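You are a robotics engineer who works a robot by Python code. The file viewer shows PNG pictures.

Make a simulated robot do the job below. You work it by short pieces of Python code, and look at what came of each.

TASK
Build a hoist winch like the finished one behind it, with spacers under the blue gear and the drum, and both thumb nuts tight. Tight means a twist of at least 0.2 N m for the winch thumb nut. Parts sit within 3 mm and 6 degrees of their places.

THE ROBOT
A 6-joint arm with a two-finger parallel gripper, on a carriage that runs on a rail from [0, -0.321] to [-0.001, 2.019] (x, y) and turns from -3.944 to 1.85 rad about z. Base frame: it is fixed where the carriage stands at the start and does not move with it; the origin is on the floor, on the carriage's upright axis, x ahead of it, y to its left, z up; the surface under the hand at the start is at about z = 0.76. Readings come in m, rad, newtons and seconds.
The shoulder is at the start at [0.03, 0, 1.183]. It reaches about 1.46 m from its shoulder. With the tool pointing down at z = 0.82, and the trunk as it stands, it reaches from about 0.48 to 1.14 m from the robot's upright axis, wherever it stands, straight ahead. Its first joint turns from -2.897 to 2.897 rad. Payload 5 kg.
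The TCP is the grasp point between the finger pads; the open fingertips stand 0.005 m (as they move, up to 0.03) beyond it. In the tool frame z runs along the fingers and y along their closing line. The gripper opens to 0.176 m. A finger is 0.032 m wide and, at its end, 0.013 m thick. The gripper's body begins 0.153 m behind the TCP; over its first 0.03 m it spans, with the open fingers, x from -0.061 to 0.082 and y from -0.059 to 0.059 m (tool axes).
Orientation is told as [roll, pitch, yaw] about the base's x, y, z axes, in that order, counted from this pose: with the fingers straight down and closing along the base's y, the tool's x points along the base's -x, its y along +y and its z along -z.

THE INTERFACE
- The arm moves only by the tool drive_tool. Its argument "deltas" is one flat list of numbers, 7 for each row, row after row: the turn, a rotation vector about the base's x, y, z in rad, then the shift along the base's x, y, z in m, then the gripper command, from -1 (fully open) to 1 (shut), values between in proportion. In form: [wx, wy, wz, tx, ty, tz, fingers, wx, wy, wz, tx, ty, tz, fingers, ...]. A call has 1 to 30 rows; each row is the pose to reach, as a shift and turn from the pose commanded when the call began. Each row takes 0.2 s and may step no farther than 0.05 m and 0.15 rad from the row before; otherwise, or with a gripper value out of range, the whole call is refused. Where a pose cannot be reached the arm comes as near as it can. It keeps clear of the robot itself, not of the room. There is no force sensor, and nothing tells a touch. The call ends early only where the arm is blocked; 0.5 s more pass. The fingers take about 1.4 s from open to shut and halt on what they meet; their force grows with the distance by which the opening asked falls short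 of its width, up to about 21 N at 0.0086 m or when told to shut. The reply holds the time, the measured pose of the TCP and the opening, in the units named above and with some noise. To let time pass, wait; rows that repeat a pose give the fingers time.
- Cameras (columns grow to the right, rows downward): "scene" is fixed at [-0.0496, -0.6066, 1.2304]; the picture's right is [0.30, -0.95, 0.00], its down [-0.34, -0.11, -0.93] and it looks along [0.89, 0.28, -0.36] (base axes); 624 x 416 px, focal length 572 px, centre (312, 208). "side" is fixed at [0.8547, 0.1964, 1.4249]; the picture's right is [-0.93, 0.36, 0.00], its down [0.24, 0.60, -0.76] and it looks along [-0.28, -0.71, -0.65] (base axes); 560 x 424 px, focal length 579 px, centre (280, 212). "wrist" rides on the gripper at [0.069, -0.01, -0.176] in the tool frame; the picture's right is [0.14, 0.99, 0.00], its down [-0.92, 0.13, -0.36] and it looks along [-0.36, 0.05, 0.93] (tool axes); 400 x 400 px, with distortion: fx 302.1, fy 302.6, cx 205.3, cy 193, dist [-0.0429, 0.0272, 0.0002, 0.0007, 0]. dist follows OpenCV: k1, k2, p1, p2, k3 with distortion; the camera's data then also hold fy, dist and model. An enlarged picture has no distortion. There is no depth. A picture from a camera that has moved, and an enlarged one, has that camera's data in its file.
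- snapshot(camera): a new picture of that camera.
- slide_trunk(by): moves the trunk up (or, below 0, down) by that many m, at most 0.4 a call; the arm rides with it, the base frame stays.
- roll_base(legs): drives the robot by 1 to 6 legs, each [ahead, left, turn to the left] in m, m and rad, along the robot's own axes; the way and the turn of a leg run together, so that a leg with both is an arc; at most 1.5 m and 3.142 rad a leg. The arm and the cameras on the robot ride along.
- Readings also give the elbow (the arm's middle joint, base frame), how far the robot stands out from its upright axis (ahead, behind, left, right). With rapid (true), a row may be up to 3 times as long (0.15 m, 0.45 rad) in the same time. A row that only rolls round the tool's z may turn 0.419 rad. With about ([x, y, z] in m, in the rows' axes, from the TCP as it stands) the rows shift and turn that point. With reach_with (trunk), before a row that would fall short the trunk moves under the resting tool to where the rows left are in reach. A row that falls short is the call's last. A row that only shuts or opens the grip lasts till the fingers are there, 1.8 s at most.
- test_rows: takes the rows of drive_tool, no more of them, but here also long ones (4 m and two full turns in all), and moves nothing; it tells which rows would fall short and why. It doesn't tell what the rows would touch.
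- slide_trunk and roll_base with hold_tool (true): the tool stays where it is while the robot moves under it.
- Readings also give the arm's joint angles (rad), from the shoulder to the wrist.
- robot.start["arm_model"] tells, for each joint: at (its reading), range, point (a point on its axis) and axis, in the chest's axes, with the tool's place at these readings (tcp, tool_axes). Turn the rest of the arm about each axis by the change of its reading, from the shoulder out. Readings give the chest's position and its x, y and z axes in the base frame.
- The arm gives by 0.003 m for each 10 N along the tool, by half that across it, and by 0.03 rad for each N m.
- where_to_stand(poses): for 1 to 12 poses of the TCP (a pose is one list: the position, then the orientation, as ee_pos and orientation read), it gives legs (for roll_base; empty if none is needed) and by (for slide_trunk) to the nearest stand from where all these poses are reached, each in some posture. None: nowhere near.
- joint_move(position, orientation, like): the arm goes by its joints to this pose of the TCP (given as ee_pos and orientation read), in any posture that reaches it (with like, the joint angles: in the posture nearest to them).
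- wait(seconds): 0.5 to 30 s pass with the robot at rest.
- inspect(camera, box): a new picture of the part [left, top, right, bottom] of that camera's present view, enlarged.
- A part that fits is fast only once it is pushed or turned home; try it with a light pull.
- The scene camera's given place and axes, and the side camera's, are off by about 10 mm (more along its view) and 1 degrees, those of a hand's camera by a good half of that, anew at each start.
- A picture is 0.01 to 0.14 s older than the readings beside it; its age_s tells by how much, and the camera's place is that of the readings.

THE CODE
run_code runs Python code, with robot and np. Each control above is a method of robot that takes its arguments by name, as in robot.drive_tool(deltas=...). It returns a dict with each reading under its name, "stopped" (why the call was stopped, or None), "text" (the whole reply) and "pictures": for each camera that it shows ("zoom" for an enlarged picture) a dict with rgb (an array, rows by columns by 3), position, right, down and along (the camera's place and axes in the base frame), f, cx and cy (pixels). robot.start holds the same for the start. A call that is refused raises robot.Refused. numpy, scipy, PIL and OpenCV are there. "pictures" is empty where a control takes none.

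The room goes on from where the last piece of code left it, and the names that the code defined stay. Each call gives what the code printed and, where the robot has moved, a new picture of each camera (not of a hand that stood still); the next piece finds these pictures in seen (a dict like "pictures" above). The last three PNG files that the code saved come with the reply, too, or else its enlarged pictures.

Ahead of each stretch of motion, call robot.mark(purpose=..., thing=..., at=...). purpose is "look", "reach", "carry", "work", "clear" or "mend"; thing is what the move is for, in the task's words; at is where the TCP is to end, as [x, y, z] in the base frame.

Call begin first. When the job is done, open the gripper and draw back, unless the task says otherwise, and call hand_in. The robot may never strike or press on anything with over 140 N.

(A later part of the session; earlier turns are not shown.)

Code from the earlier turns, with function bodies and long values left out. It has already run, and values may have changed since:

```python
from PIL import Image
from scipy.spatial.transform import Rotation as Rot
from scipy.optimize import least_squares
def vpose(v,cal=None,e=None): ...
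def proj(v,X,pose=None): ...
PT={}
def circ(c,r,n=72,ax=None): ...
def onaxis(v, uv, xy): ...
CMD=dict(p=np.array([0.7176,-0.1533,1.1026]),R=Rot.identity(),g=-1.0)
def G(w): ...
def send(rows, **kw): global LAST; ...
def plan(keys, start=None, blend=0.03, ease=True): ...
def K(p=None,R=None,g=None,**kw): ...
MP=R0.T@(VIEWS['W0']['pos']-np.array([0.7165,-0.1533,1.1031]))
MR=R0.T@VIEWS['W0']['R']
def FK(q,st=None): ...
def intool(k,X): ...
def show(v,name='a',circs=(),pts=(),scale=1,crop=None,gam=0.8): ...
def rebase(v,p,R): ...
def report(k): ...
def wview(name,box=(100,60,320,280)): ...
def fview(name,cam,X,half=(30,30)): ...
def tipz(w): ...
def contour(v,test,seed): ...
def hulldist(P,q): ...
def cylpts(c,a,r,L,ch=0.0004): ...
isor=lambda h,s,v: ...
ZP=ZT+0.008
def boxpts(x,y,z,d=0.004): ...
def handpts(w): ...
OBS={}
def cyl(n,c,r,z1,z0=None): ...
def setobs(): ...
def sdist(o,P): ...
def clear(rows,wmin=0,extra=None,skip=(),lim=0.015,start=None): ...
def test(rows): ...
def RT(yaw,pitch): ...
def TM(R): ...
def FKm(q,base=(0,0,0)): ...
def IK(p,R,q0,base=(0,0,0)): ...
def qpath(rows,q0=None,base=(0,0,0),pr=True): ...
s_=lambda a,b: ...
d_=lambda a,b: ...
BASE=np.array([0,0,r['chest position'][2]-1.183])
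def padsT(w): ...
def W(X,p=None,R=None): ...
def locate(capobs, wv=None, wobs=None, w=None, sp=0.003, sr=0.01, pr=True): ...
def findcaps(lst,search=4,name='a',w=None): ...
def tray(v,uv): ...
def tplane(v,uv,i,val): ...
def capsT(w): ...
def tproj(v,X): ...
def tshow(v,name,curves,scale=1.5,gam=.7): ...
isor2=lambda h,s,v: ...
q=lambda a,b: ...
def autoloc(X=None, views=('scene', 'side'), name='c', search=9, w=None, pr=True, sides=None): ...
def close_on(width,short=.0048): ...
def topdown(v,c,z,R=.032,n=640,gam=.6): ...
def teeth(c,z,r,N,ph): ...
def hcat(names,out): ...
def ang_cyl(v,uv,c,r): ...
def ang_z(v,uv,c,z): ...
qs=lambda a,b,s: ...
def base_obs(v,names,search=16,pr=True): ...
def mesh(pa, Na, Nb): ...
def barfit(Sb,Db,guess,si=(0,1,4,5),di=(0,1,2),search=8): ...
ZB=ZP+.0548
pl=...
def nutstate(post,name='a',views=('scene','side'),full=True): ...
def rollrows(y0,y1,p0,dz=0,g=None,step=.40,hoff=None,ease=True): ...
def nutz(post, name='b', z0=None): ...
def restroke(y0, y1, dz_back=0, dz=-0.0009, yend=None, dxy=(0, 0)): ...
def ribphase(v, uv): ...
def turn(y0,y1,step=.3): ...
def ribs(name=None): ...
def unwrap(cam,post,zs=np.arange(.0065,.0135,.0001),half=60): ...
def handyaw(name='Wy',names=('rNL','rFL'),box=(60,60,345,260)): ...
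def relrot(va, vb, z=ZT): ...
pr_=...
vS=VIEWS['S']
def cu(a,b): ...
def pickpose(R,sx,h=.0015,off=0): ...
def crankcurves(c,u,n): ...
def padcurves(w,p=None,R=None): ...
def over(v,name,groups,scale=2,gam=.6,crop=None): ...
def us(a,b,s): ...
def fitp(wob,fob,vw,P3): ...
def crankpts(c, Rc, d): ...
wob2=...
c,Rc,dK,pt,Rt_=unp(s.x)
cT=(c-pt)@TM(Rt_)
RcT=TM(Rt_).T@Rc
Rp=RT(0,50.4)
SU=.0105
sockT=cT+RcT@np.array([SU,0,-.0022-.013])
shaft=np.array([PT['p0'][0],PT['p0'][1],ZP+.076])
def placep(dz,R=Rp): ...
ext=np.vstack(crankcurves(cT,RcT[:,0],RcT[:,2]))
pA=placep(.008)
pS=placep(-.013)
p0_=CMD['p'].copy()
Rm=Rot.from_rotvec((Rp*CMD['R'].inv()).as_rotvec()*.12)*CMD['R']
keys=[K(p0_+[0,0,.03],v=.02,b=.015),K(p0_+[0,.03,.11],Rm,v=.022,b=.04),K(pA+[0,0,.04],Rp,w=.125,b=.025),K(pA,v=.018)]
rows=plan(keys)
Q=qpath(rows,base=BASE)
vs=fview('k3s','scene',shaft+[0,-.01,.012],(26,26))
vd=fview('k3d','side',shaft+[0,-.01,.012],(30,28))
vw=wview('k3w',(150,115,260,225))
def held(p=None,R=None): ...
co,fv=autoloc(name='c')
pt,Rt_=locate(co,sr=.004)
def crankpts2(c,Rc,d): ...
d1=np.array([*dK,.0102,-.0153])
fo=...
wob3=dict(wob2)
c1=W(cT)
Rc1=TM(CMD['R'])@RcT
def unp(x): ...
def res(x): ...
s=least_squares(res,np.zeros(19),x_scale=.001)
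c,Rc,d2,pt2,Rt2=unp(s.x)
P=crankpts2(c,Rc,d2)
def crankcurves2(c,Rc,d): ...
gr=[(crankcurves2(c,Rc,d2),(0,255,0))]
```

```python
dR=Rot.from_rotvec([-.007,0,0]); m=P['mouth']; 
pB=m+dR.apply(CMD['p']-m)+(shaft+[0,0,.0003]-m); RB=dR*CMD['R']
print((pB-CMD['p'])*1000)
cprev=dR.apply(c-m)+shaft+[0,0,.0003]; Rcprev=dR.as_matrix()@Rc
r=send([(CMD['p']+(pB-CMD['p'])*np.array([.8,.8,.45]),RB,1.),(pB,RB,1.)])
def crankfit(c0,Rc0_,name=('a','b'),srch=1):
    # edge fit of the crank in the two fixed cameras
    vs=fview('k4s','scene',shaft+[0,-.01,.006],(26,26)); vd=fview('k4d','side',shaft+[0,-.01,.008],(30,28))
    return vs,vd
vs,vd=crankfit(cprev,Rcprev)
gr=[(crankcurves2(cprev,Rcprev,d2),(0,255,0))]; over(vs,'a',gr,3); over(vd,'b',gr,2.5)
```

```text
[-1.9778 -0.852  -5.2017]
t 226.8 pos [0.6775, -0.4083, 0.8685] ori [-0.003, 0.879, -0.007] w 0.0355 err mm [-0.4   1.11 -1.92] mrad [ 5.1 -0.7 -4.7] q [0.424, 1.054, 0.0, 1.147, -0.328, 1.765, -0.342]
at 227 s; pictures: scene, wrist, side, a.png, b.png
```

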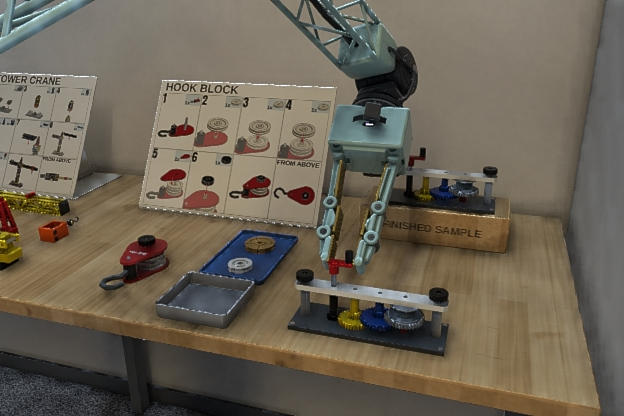

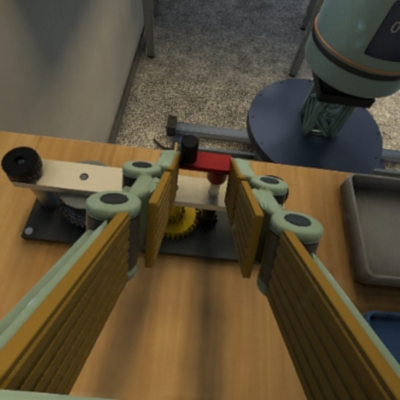

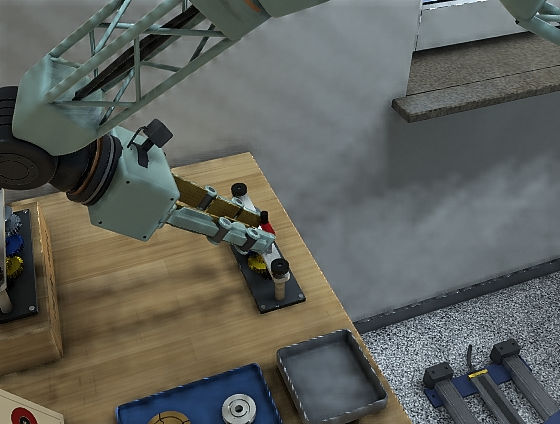

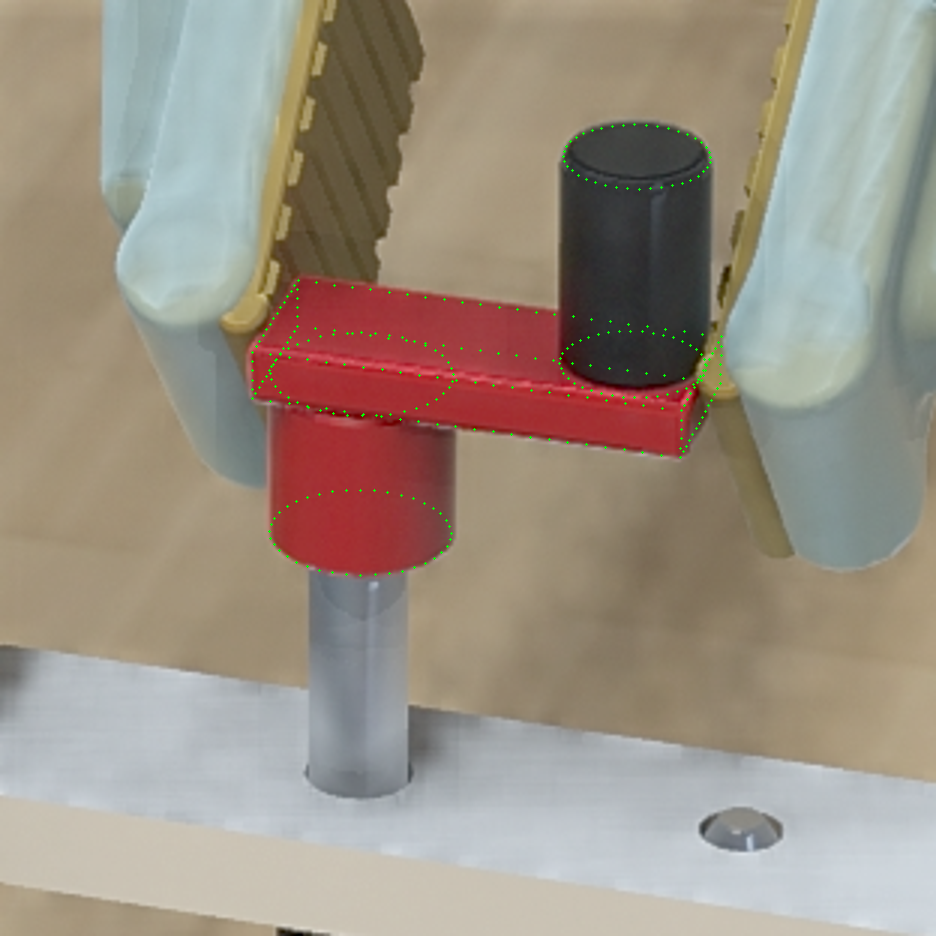

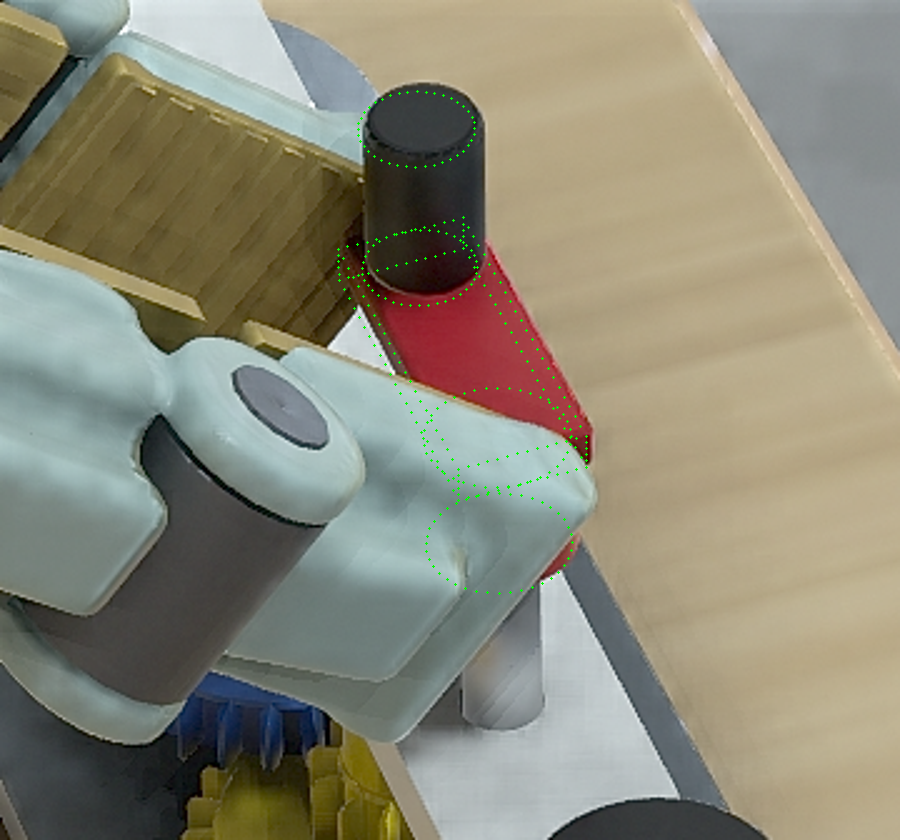

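```python
pC=CMD['p']+np.array([.0005,.0001,-.016]); p1_=CMD['p'].copy()
robot.mark(purpose='carry',thing='crank',at=[float(x) for x in pC])
rows=[(p1_+np.array([.0005,.0001,-dz]),RB,1.) for dz in (.0015,.0045,.008,.0115,.0145,.016)]
r=send(rows)
vs,vd=crankfit(0,0); vw=wview('k5w',(150,115,260,225))
cseat=cprev+[0,0,-.0143]
gr=[(crankcurves2(cseat,Rcprev,d2),(0,255,0))]; over(vs,'a',gr,3); over(vd,'b',gr,2.5); over(vw,'c',[],1.4)
```

```text
t 228.2 pos [0.679, -0.4087, 0.8555] ori [-0.003, 0.879, -0.004] w 0.0355 err mm [0.6  0.61 1.08] mrad [ 5.1 -0.6 -1.7] q [0.424, 1.068, 0.0, 1.145, -0.328, 1.752, -0.339]
at 228 s; pictures: scene, wrist, side, a.png, b.png, c.png
```

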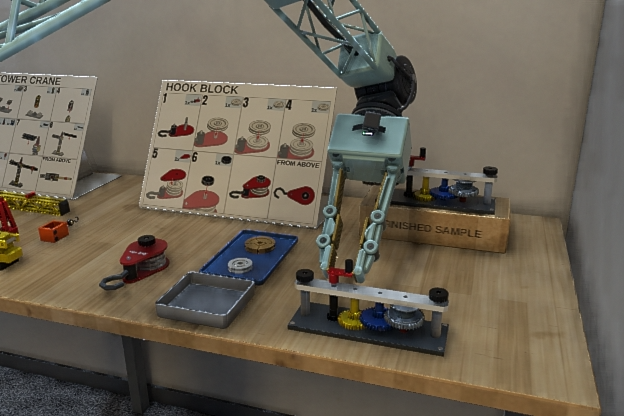

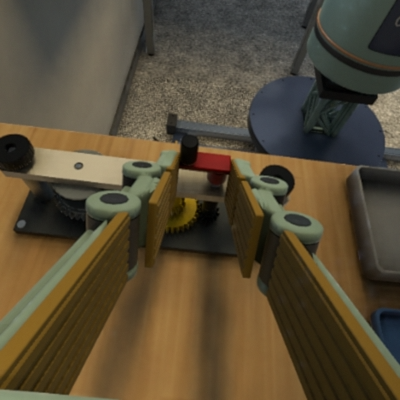

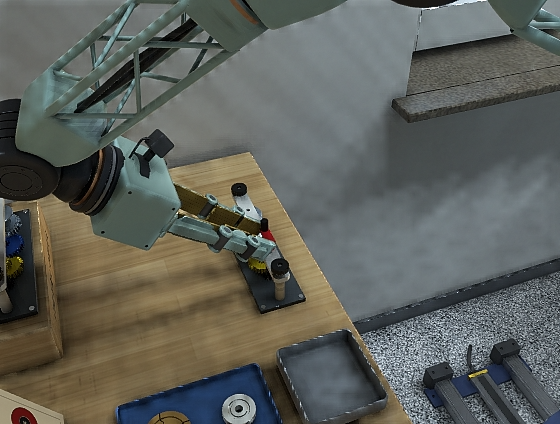

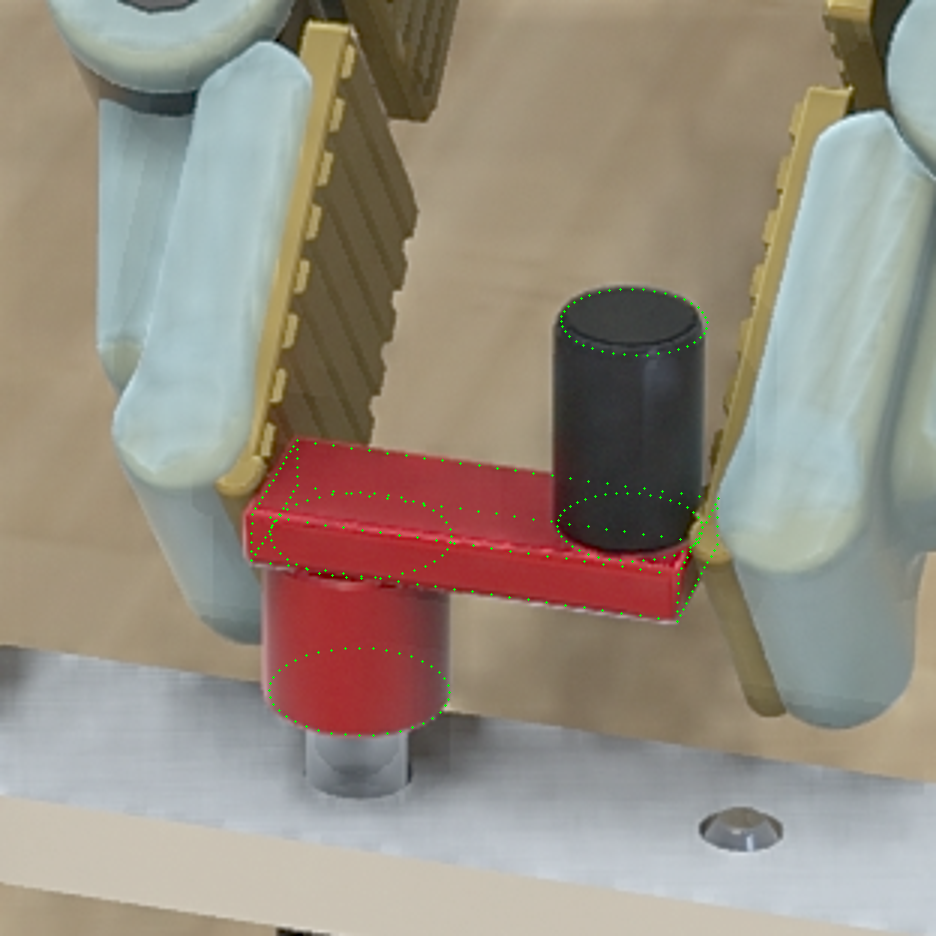

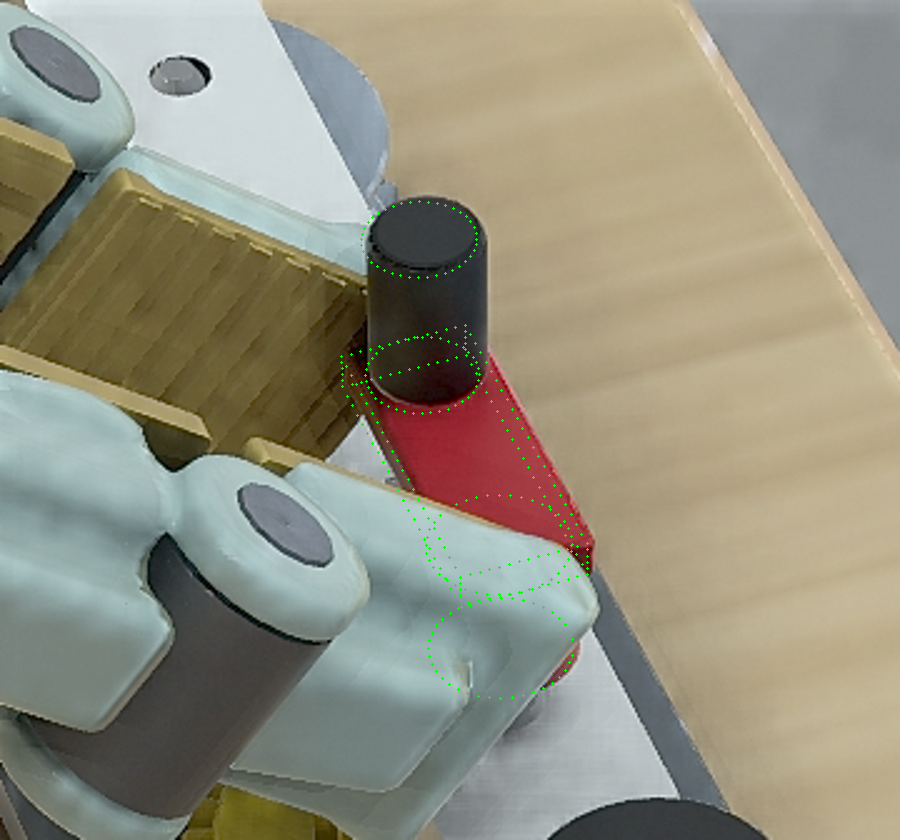

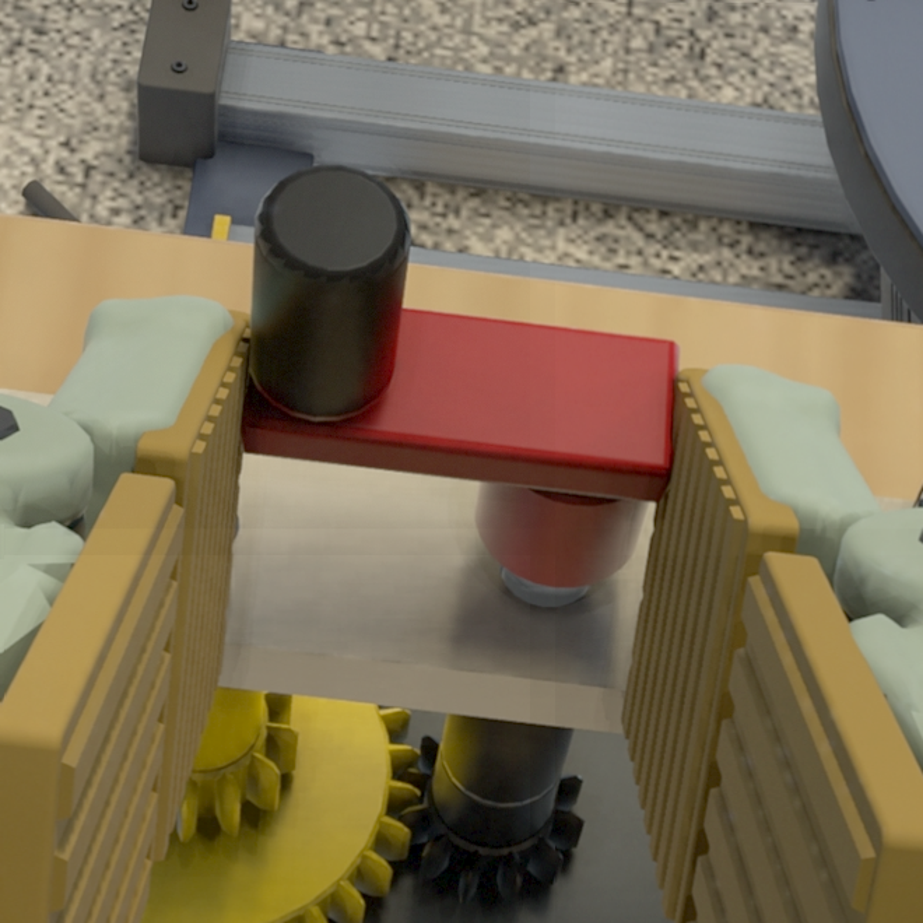

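```python
off=np.array([1.0157-shaft[0],-0.448-shaft[1],.0698])
vsm=fview('smp','scene',cseat+off,(18,16))
Rs=np.array([[0,-1,0],[1,0,0],[0,0,1.]])
cs_=shaft+off+np.array([0,-d2[5],-.014-d2[6]])
gr=[(crankcurves2(cs_,Rs,d2),(0,255,0)),([circ(np.array([*shaft[:2],ZB])+off,.0042,30)],(0,255,255))]
over(vsm,'a',gr,4)
u=proj(vS,cs_); over(vS,'b',gr,4.5,crop=(int(u[0]-100),int(u[1]-80),int(u[0]+100),int(u[1]+90)))
```

```text
at 228 s; pictures: a.png, b.png
```

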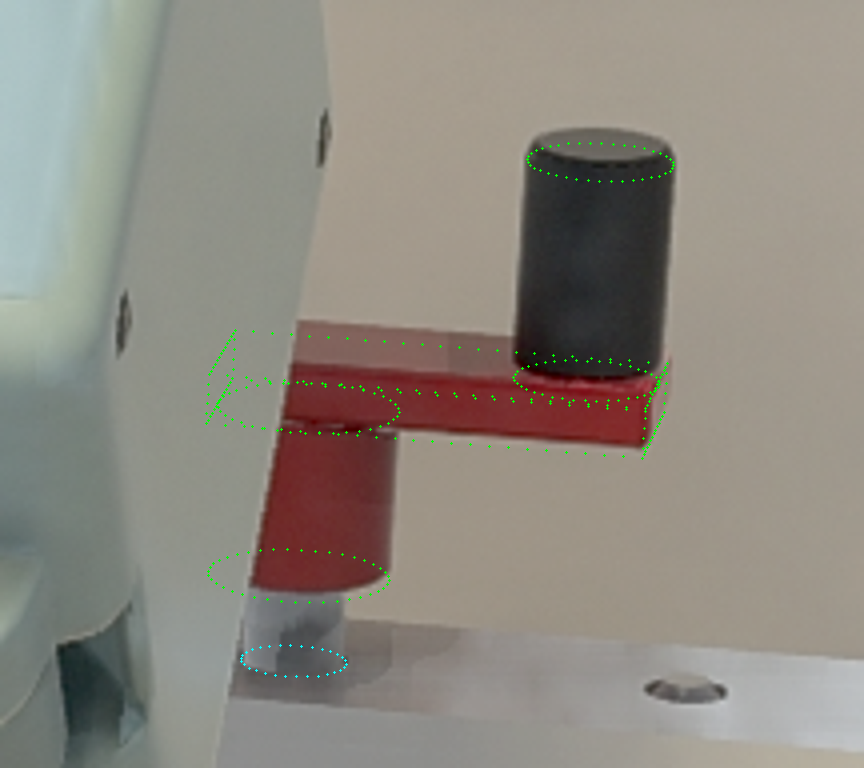

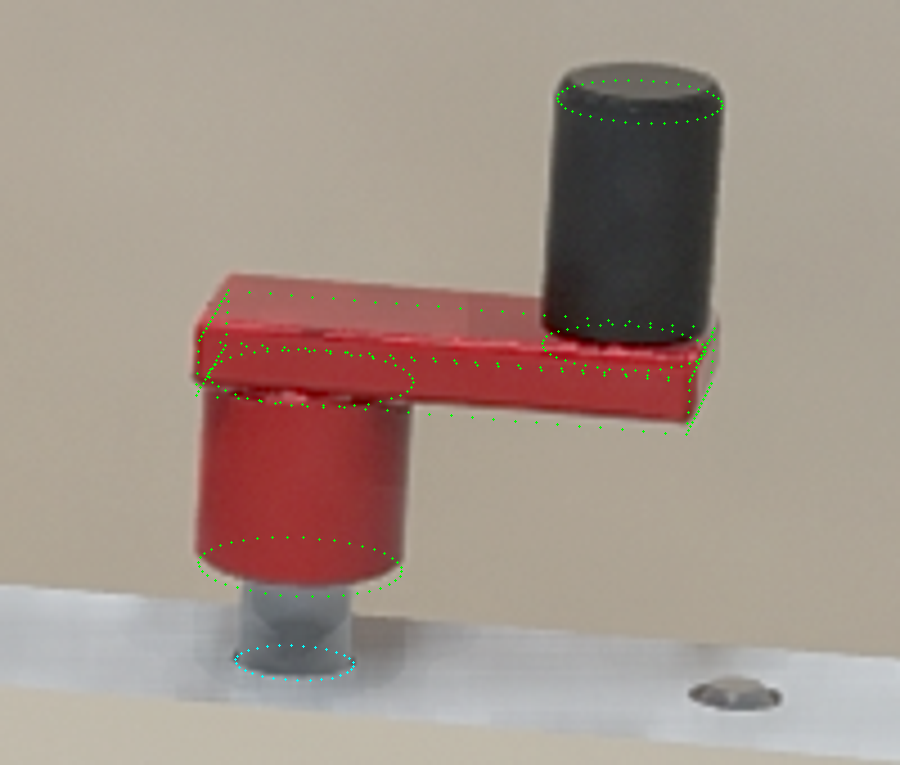

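```python
p2_=CMD['p'].copy(); pE=p2_+np.array([.05,.02,.17])
robot.mark(purpose='clear',thing='crank',at=[float(x) for x in pE])
OBS['crank']=('b',np.array([shaft[0]-.007,shaft[1]-.028,ZB+.021]),np.array([shaft[0]+.007,shaft[1]+.007,ZB+.045]))
r1=[(p2_+[0,0,.0012],RB,1.)]
st=dict(p=p2_+[0,0,.0012],R=RB,g=G(.045))
rows=plan([K(p2_+[.028,0,.026],v=.018,b=.012),K(pE,RT(0,20),g=G(.07),v=.04)],start=st)
clear(rows,start=st,lim=.015); qpath(rows,base=BASE)
r=send([(p2_+[0,0,.0012],RB,G(.045))]*1+[(p2_+[0,0,.0012],RB,G(.045))]*3)
print(r['grip_width'])
if r['grip_width']>.042: r=send(rows)
vs=fview('f1s','scene',np.array([.6507,-.45,.81]),(90,45)); vd=fview('f1d','side',np.array([.6507,-.45,.81]),(50,72))
show(vs,'a',scale=1.4,gam=.65); show(vd,'b',scale=1.4,gam=.65)
```

```text
7 rows; clearance mm {'p1': (12.9, 0), 'shaft': (7.2, 0), 'bar': (6.1, 0), 'nutL': (7.8, 0), 'crank': (3.9, 0)}
end [ 0.45  0.71  0.    1.31 -0.15  1.44 -0.4 ] min [ 0.41  0.71  0.    1.08 -0.33  1.44 -0.4 ] max [ 0.45  1.08  0.    1.31 -0.15  1.81 -0.34] step 0.11
t 229.1 pos [0.68, -0.4087, 0.854] ori [-0.015, 0.881, -0.013] w 0.0448 err mm [ 1.6   0.61 -1.62] mrad [-2.5  1.4 -1.4] q [0.424, 1.068, 0.0, 1.15, -0.332, 1.749, -0.332]
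0.0448
t 231.1 pos [0.7295, -0.3897, 1.024] ori [-0.003, 0.347, -0.003] w 0.07 err mm [ 1.1  -0.39 -0.42] mrad [-2.8 -2.1 -2. ] q [0.447, 0.71, 0.0, 1.314, -0.152, 1.433, -0.4]
at 231 s; pictures: scene, wrist, side, a.png, b.png
```

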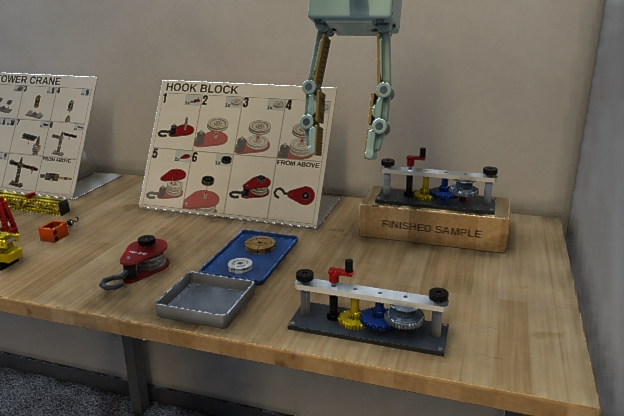

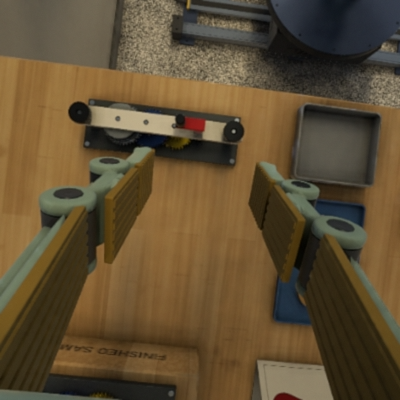

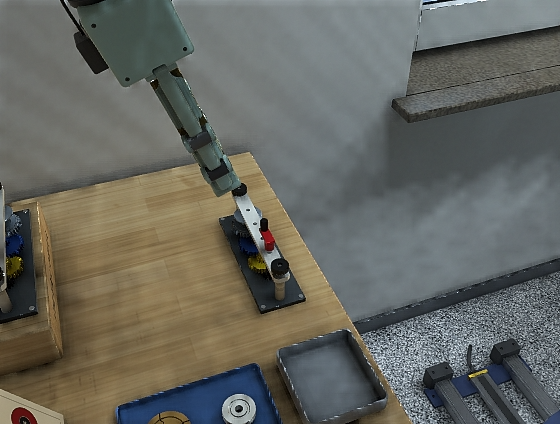

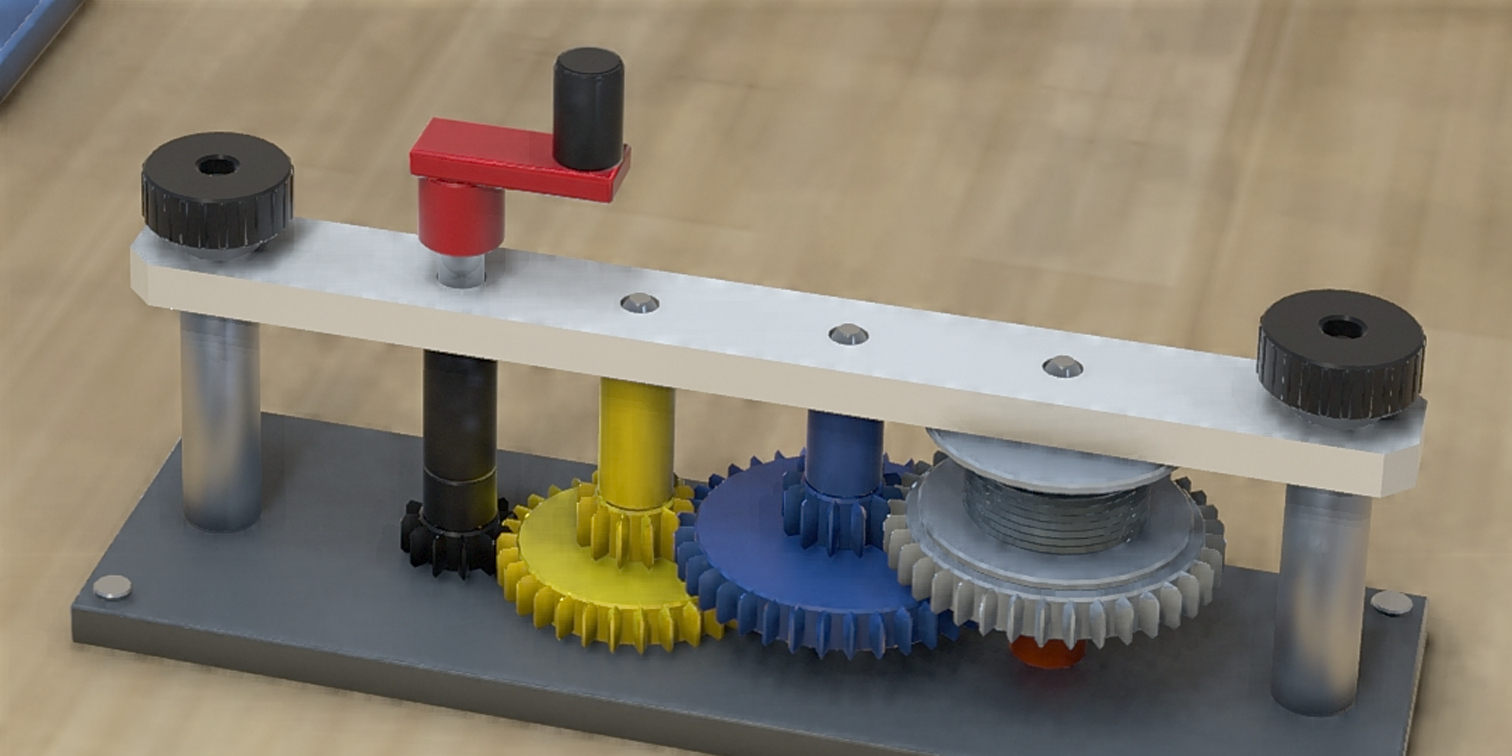

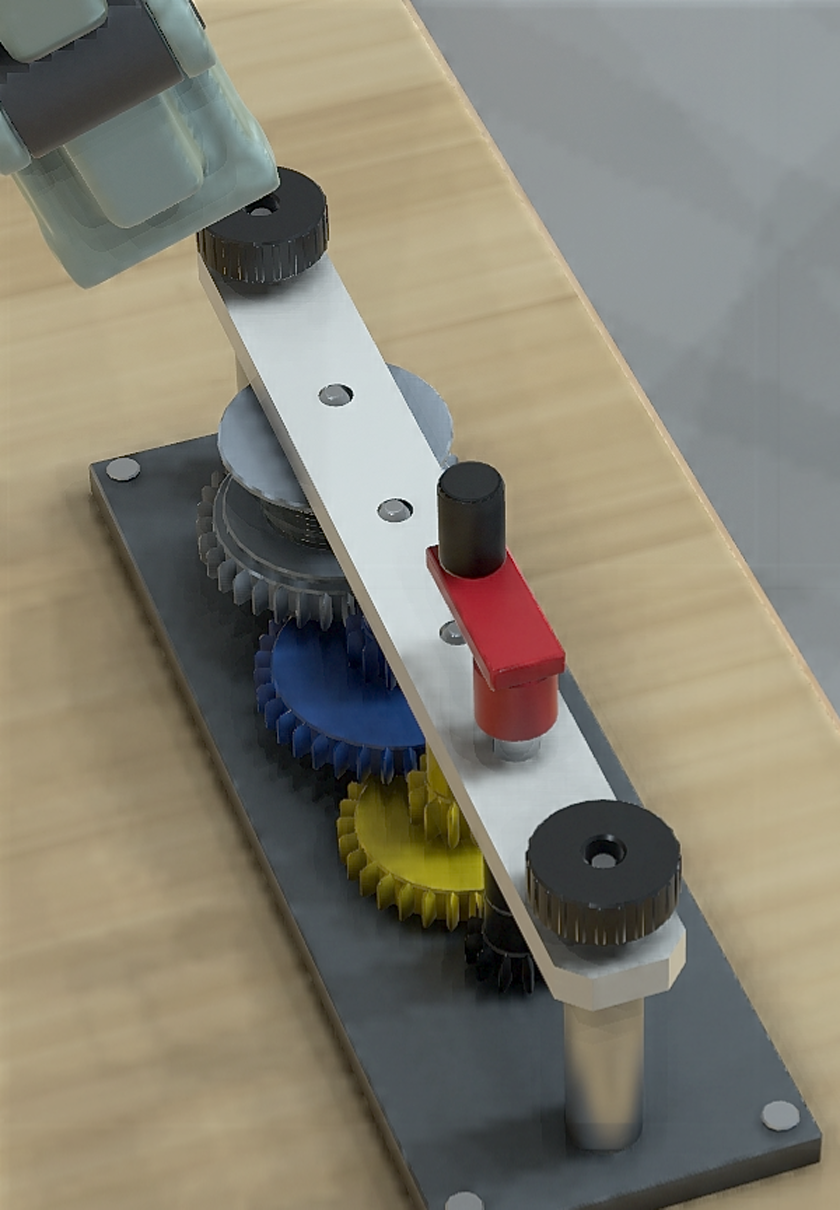

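```python
vsm=fview('smp2','scene',np.array([1.0157,-.50,.88]),(66,36)); show(vsm,'a',scale=1.9,gam=.65)
cn=shaft+np.array([0,-d2[5],-.0132-d2[6]])
gr=[(crankcurves2(cn,Rs,d2),(0,255,0))]
v1=fview('f2s','scene',cn,(20,20)); v2=fview('f2d','side',cn,(22,24)); over(v1,'t0',gr,3); over(v2,'t1',gr,2.5); hcat(['t0','t1'],'b')
nutz(pl,'t2'); nutz(pr_,'t2')
a=robot.start['pictures']['scene']['rgb']; b=robot.snapshot(camera='scene')['pictures']['scene']['rgb']
Image.fromarray(np.vstack([a,b])).resize((936,1248)).save('c.png')
```

```text
gap mm [('scene', np.float64(-0.15), np.float64(1.62)), ('side', np.float64(-0.6), np.float64(1.55))]
gap mm [('scene', np.float64(-0.35), np.float64(1.56)), ('side', np.float64(-0.4), np.float64(1.14))]
at 231 s; pictures: b.png, t2.png, c.png
```

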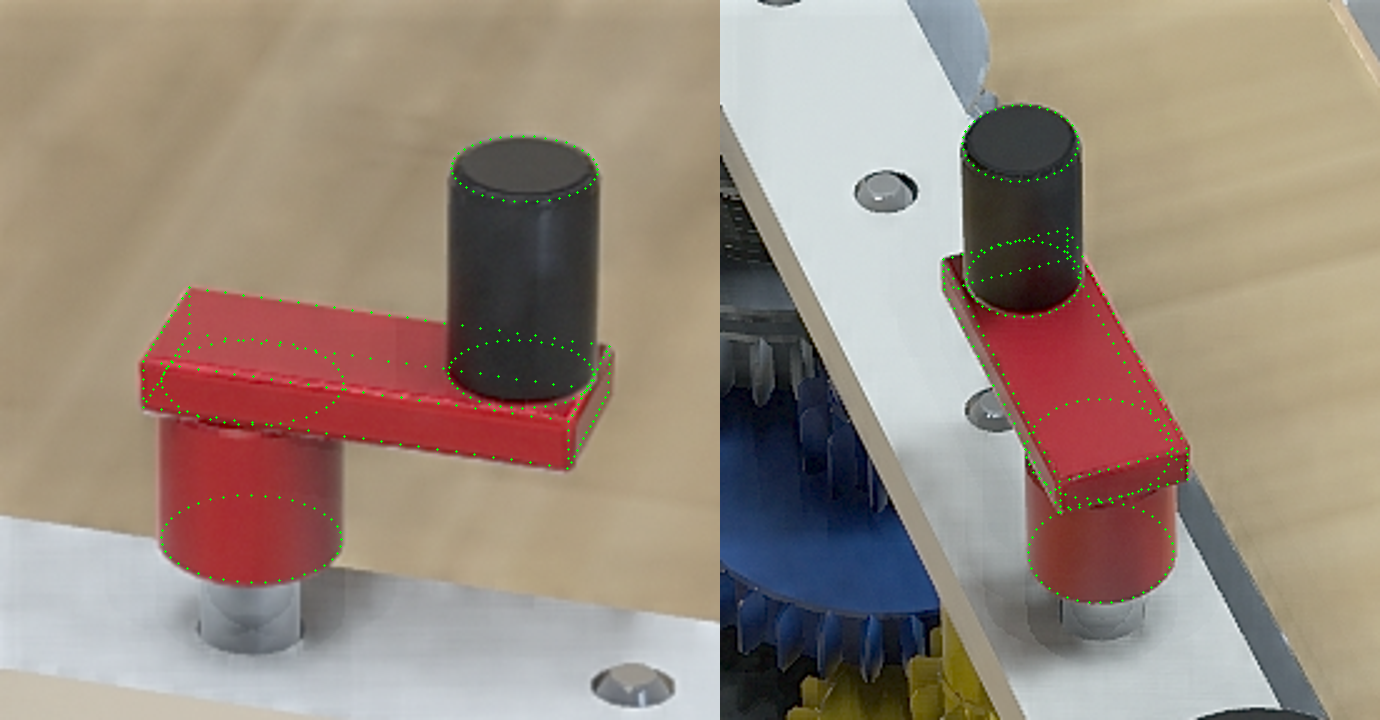

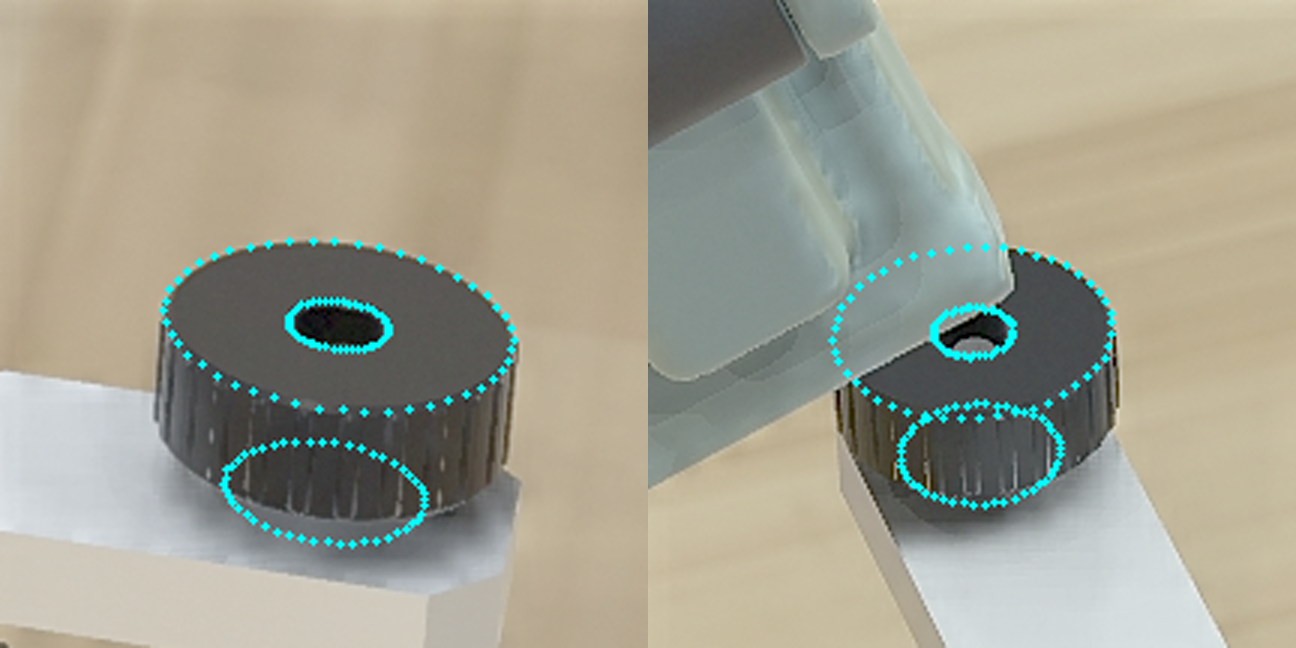

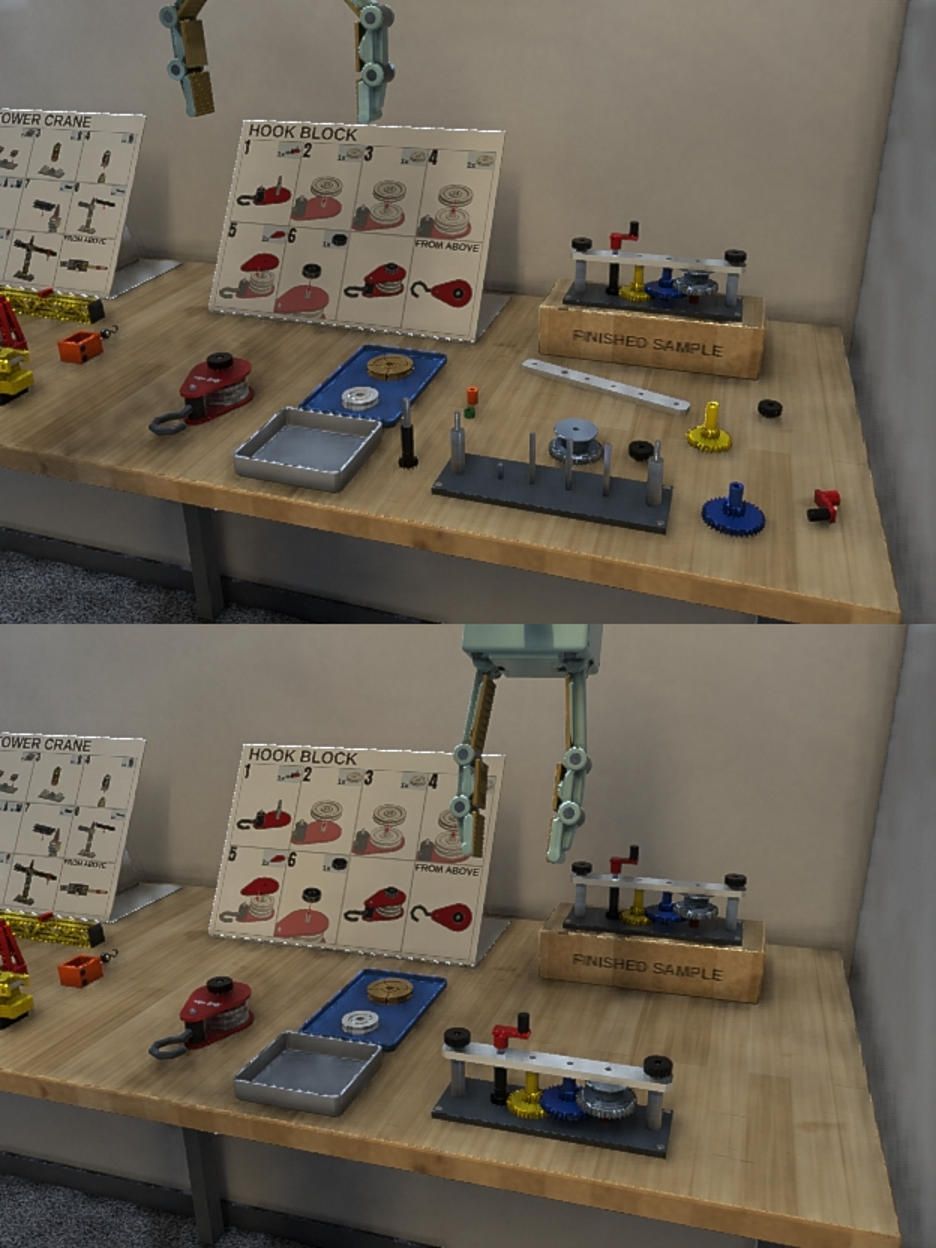

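```python
show(vsm,'a',scale=1.9,gam=.65)
```

```text
at 231 s; pictures: a.png
```

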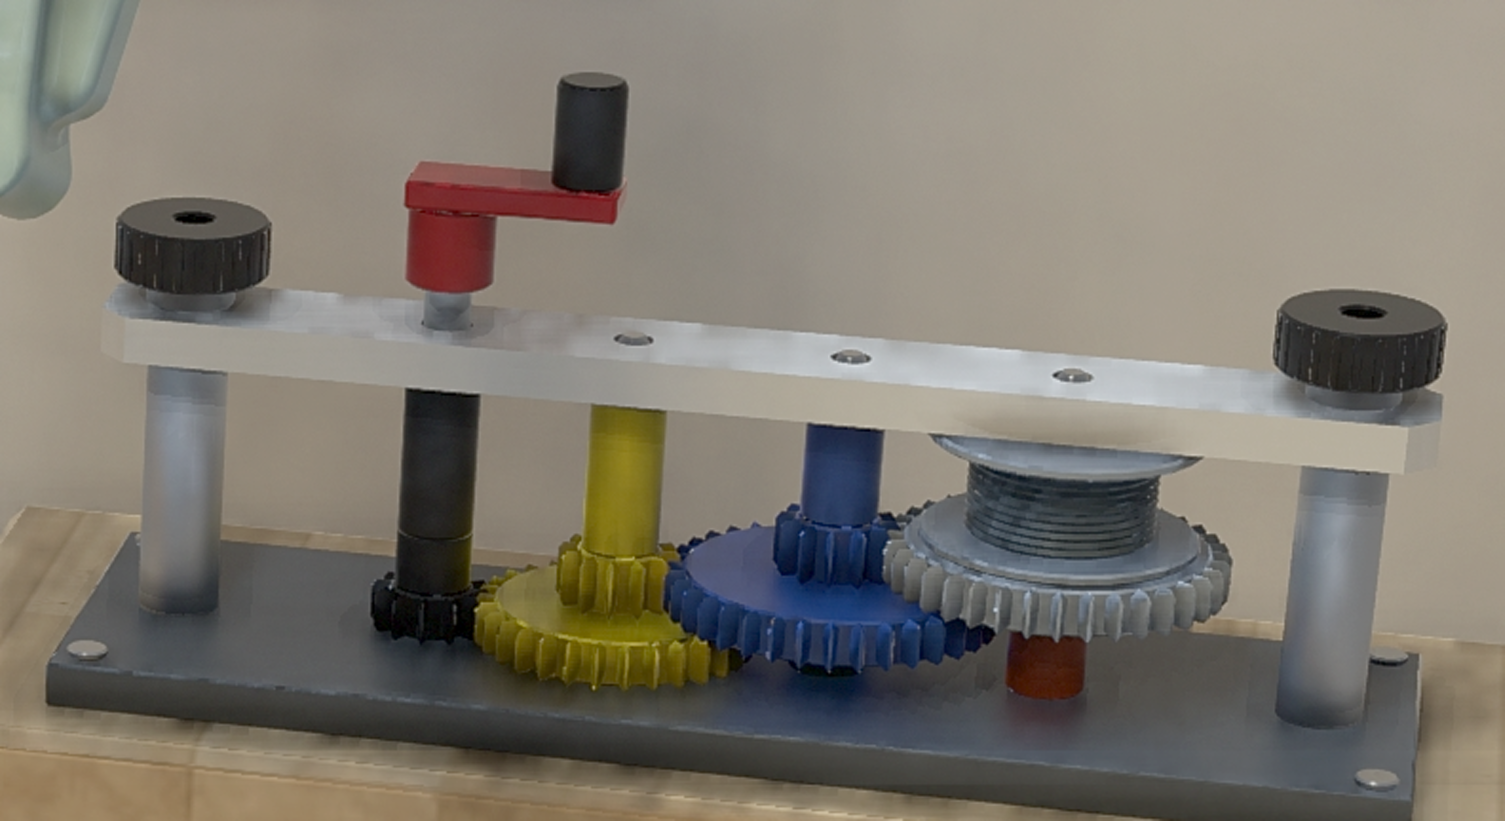

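Request:
hand_in()

```text
Handed in.
```

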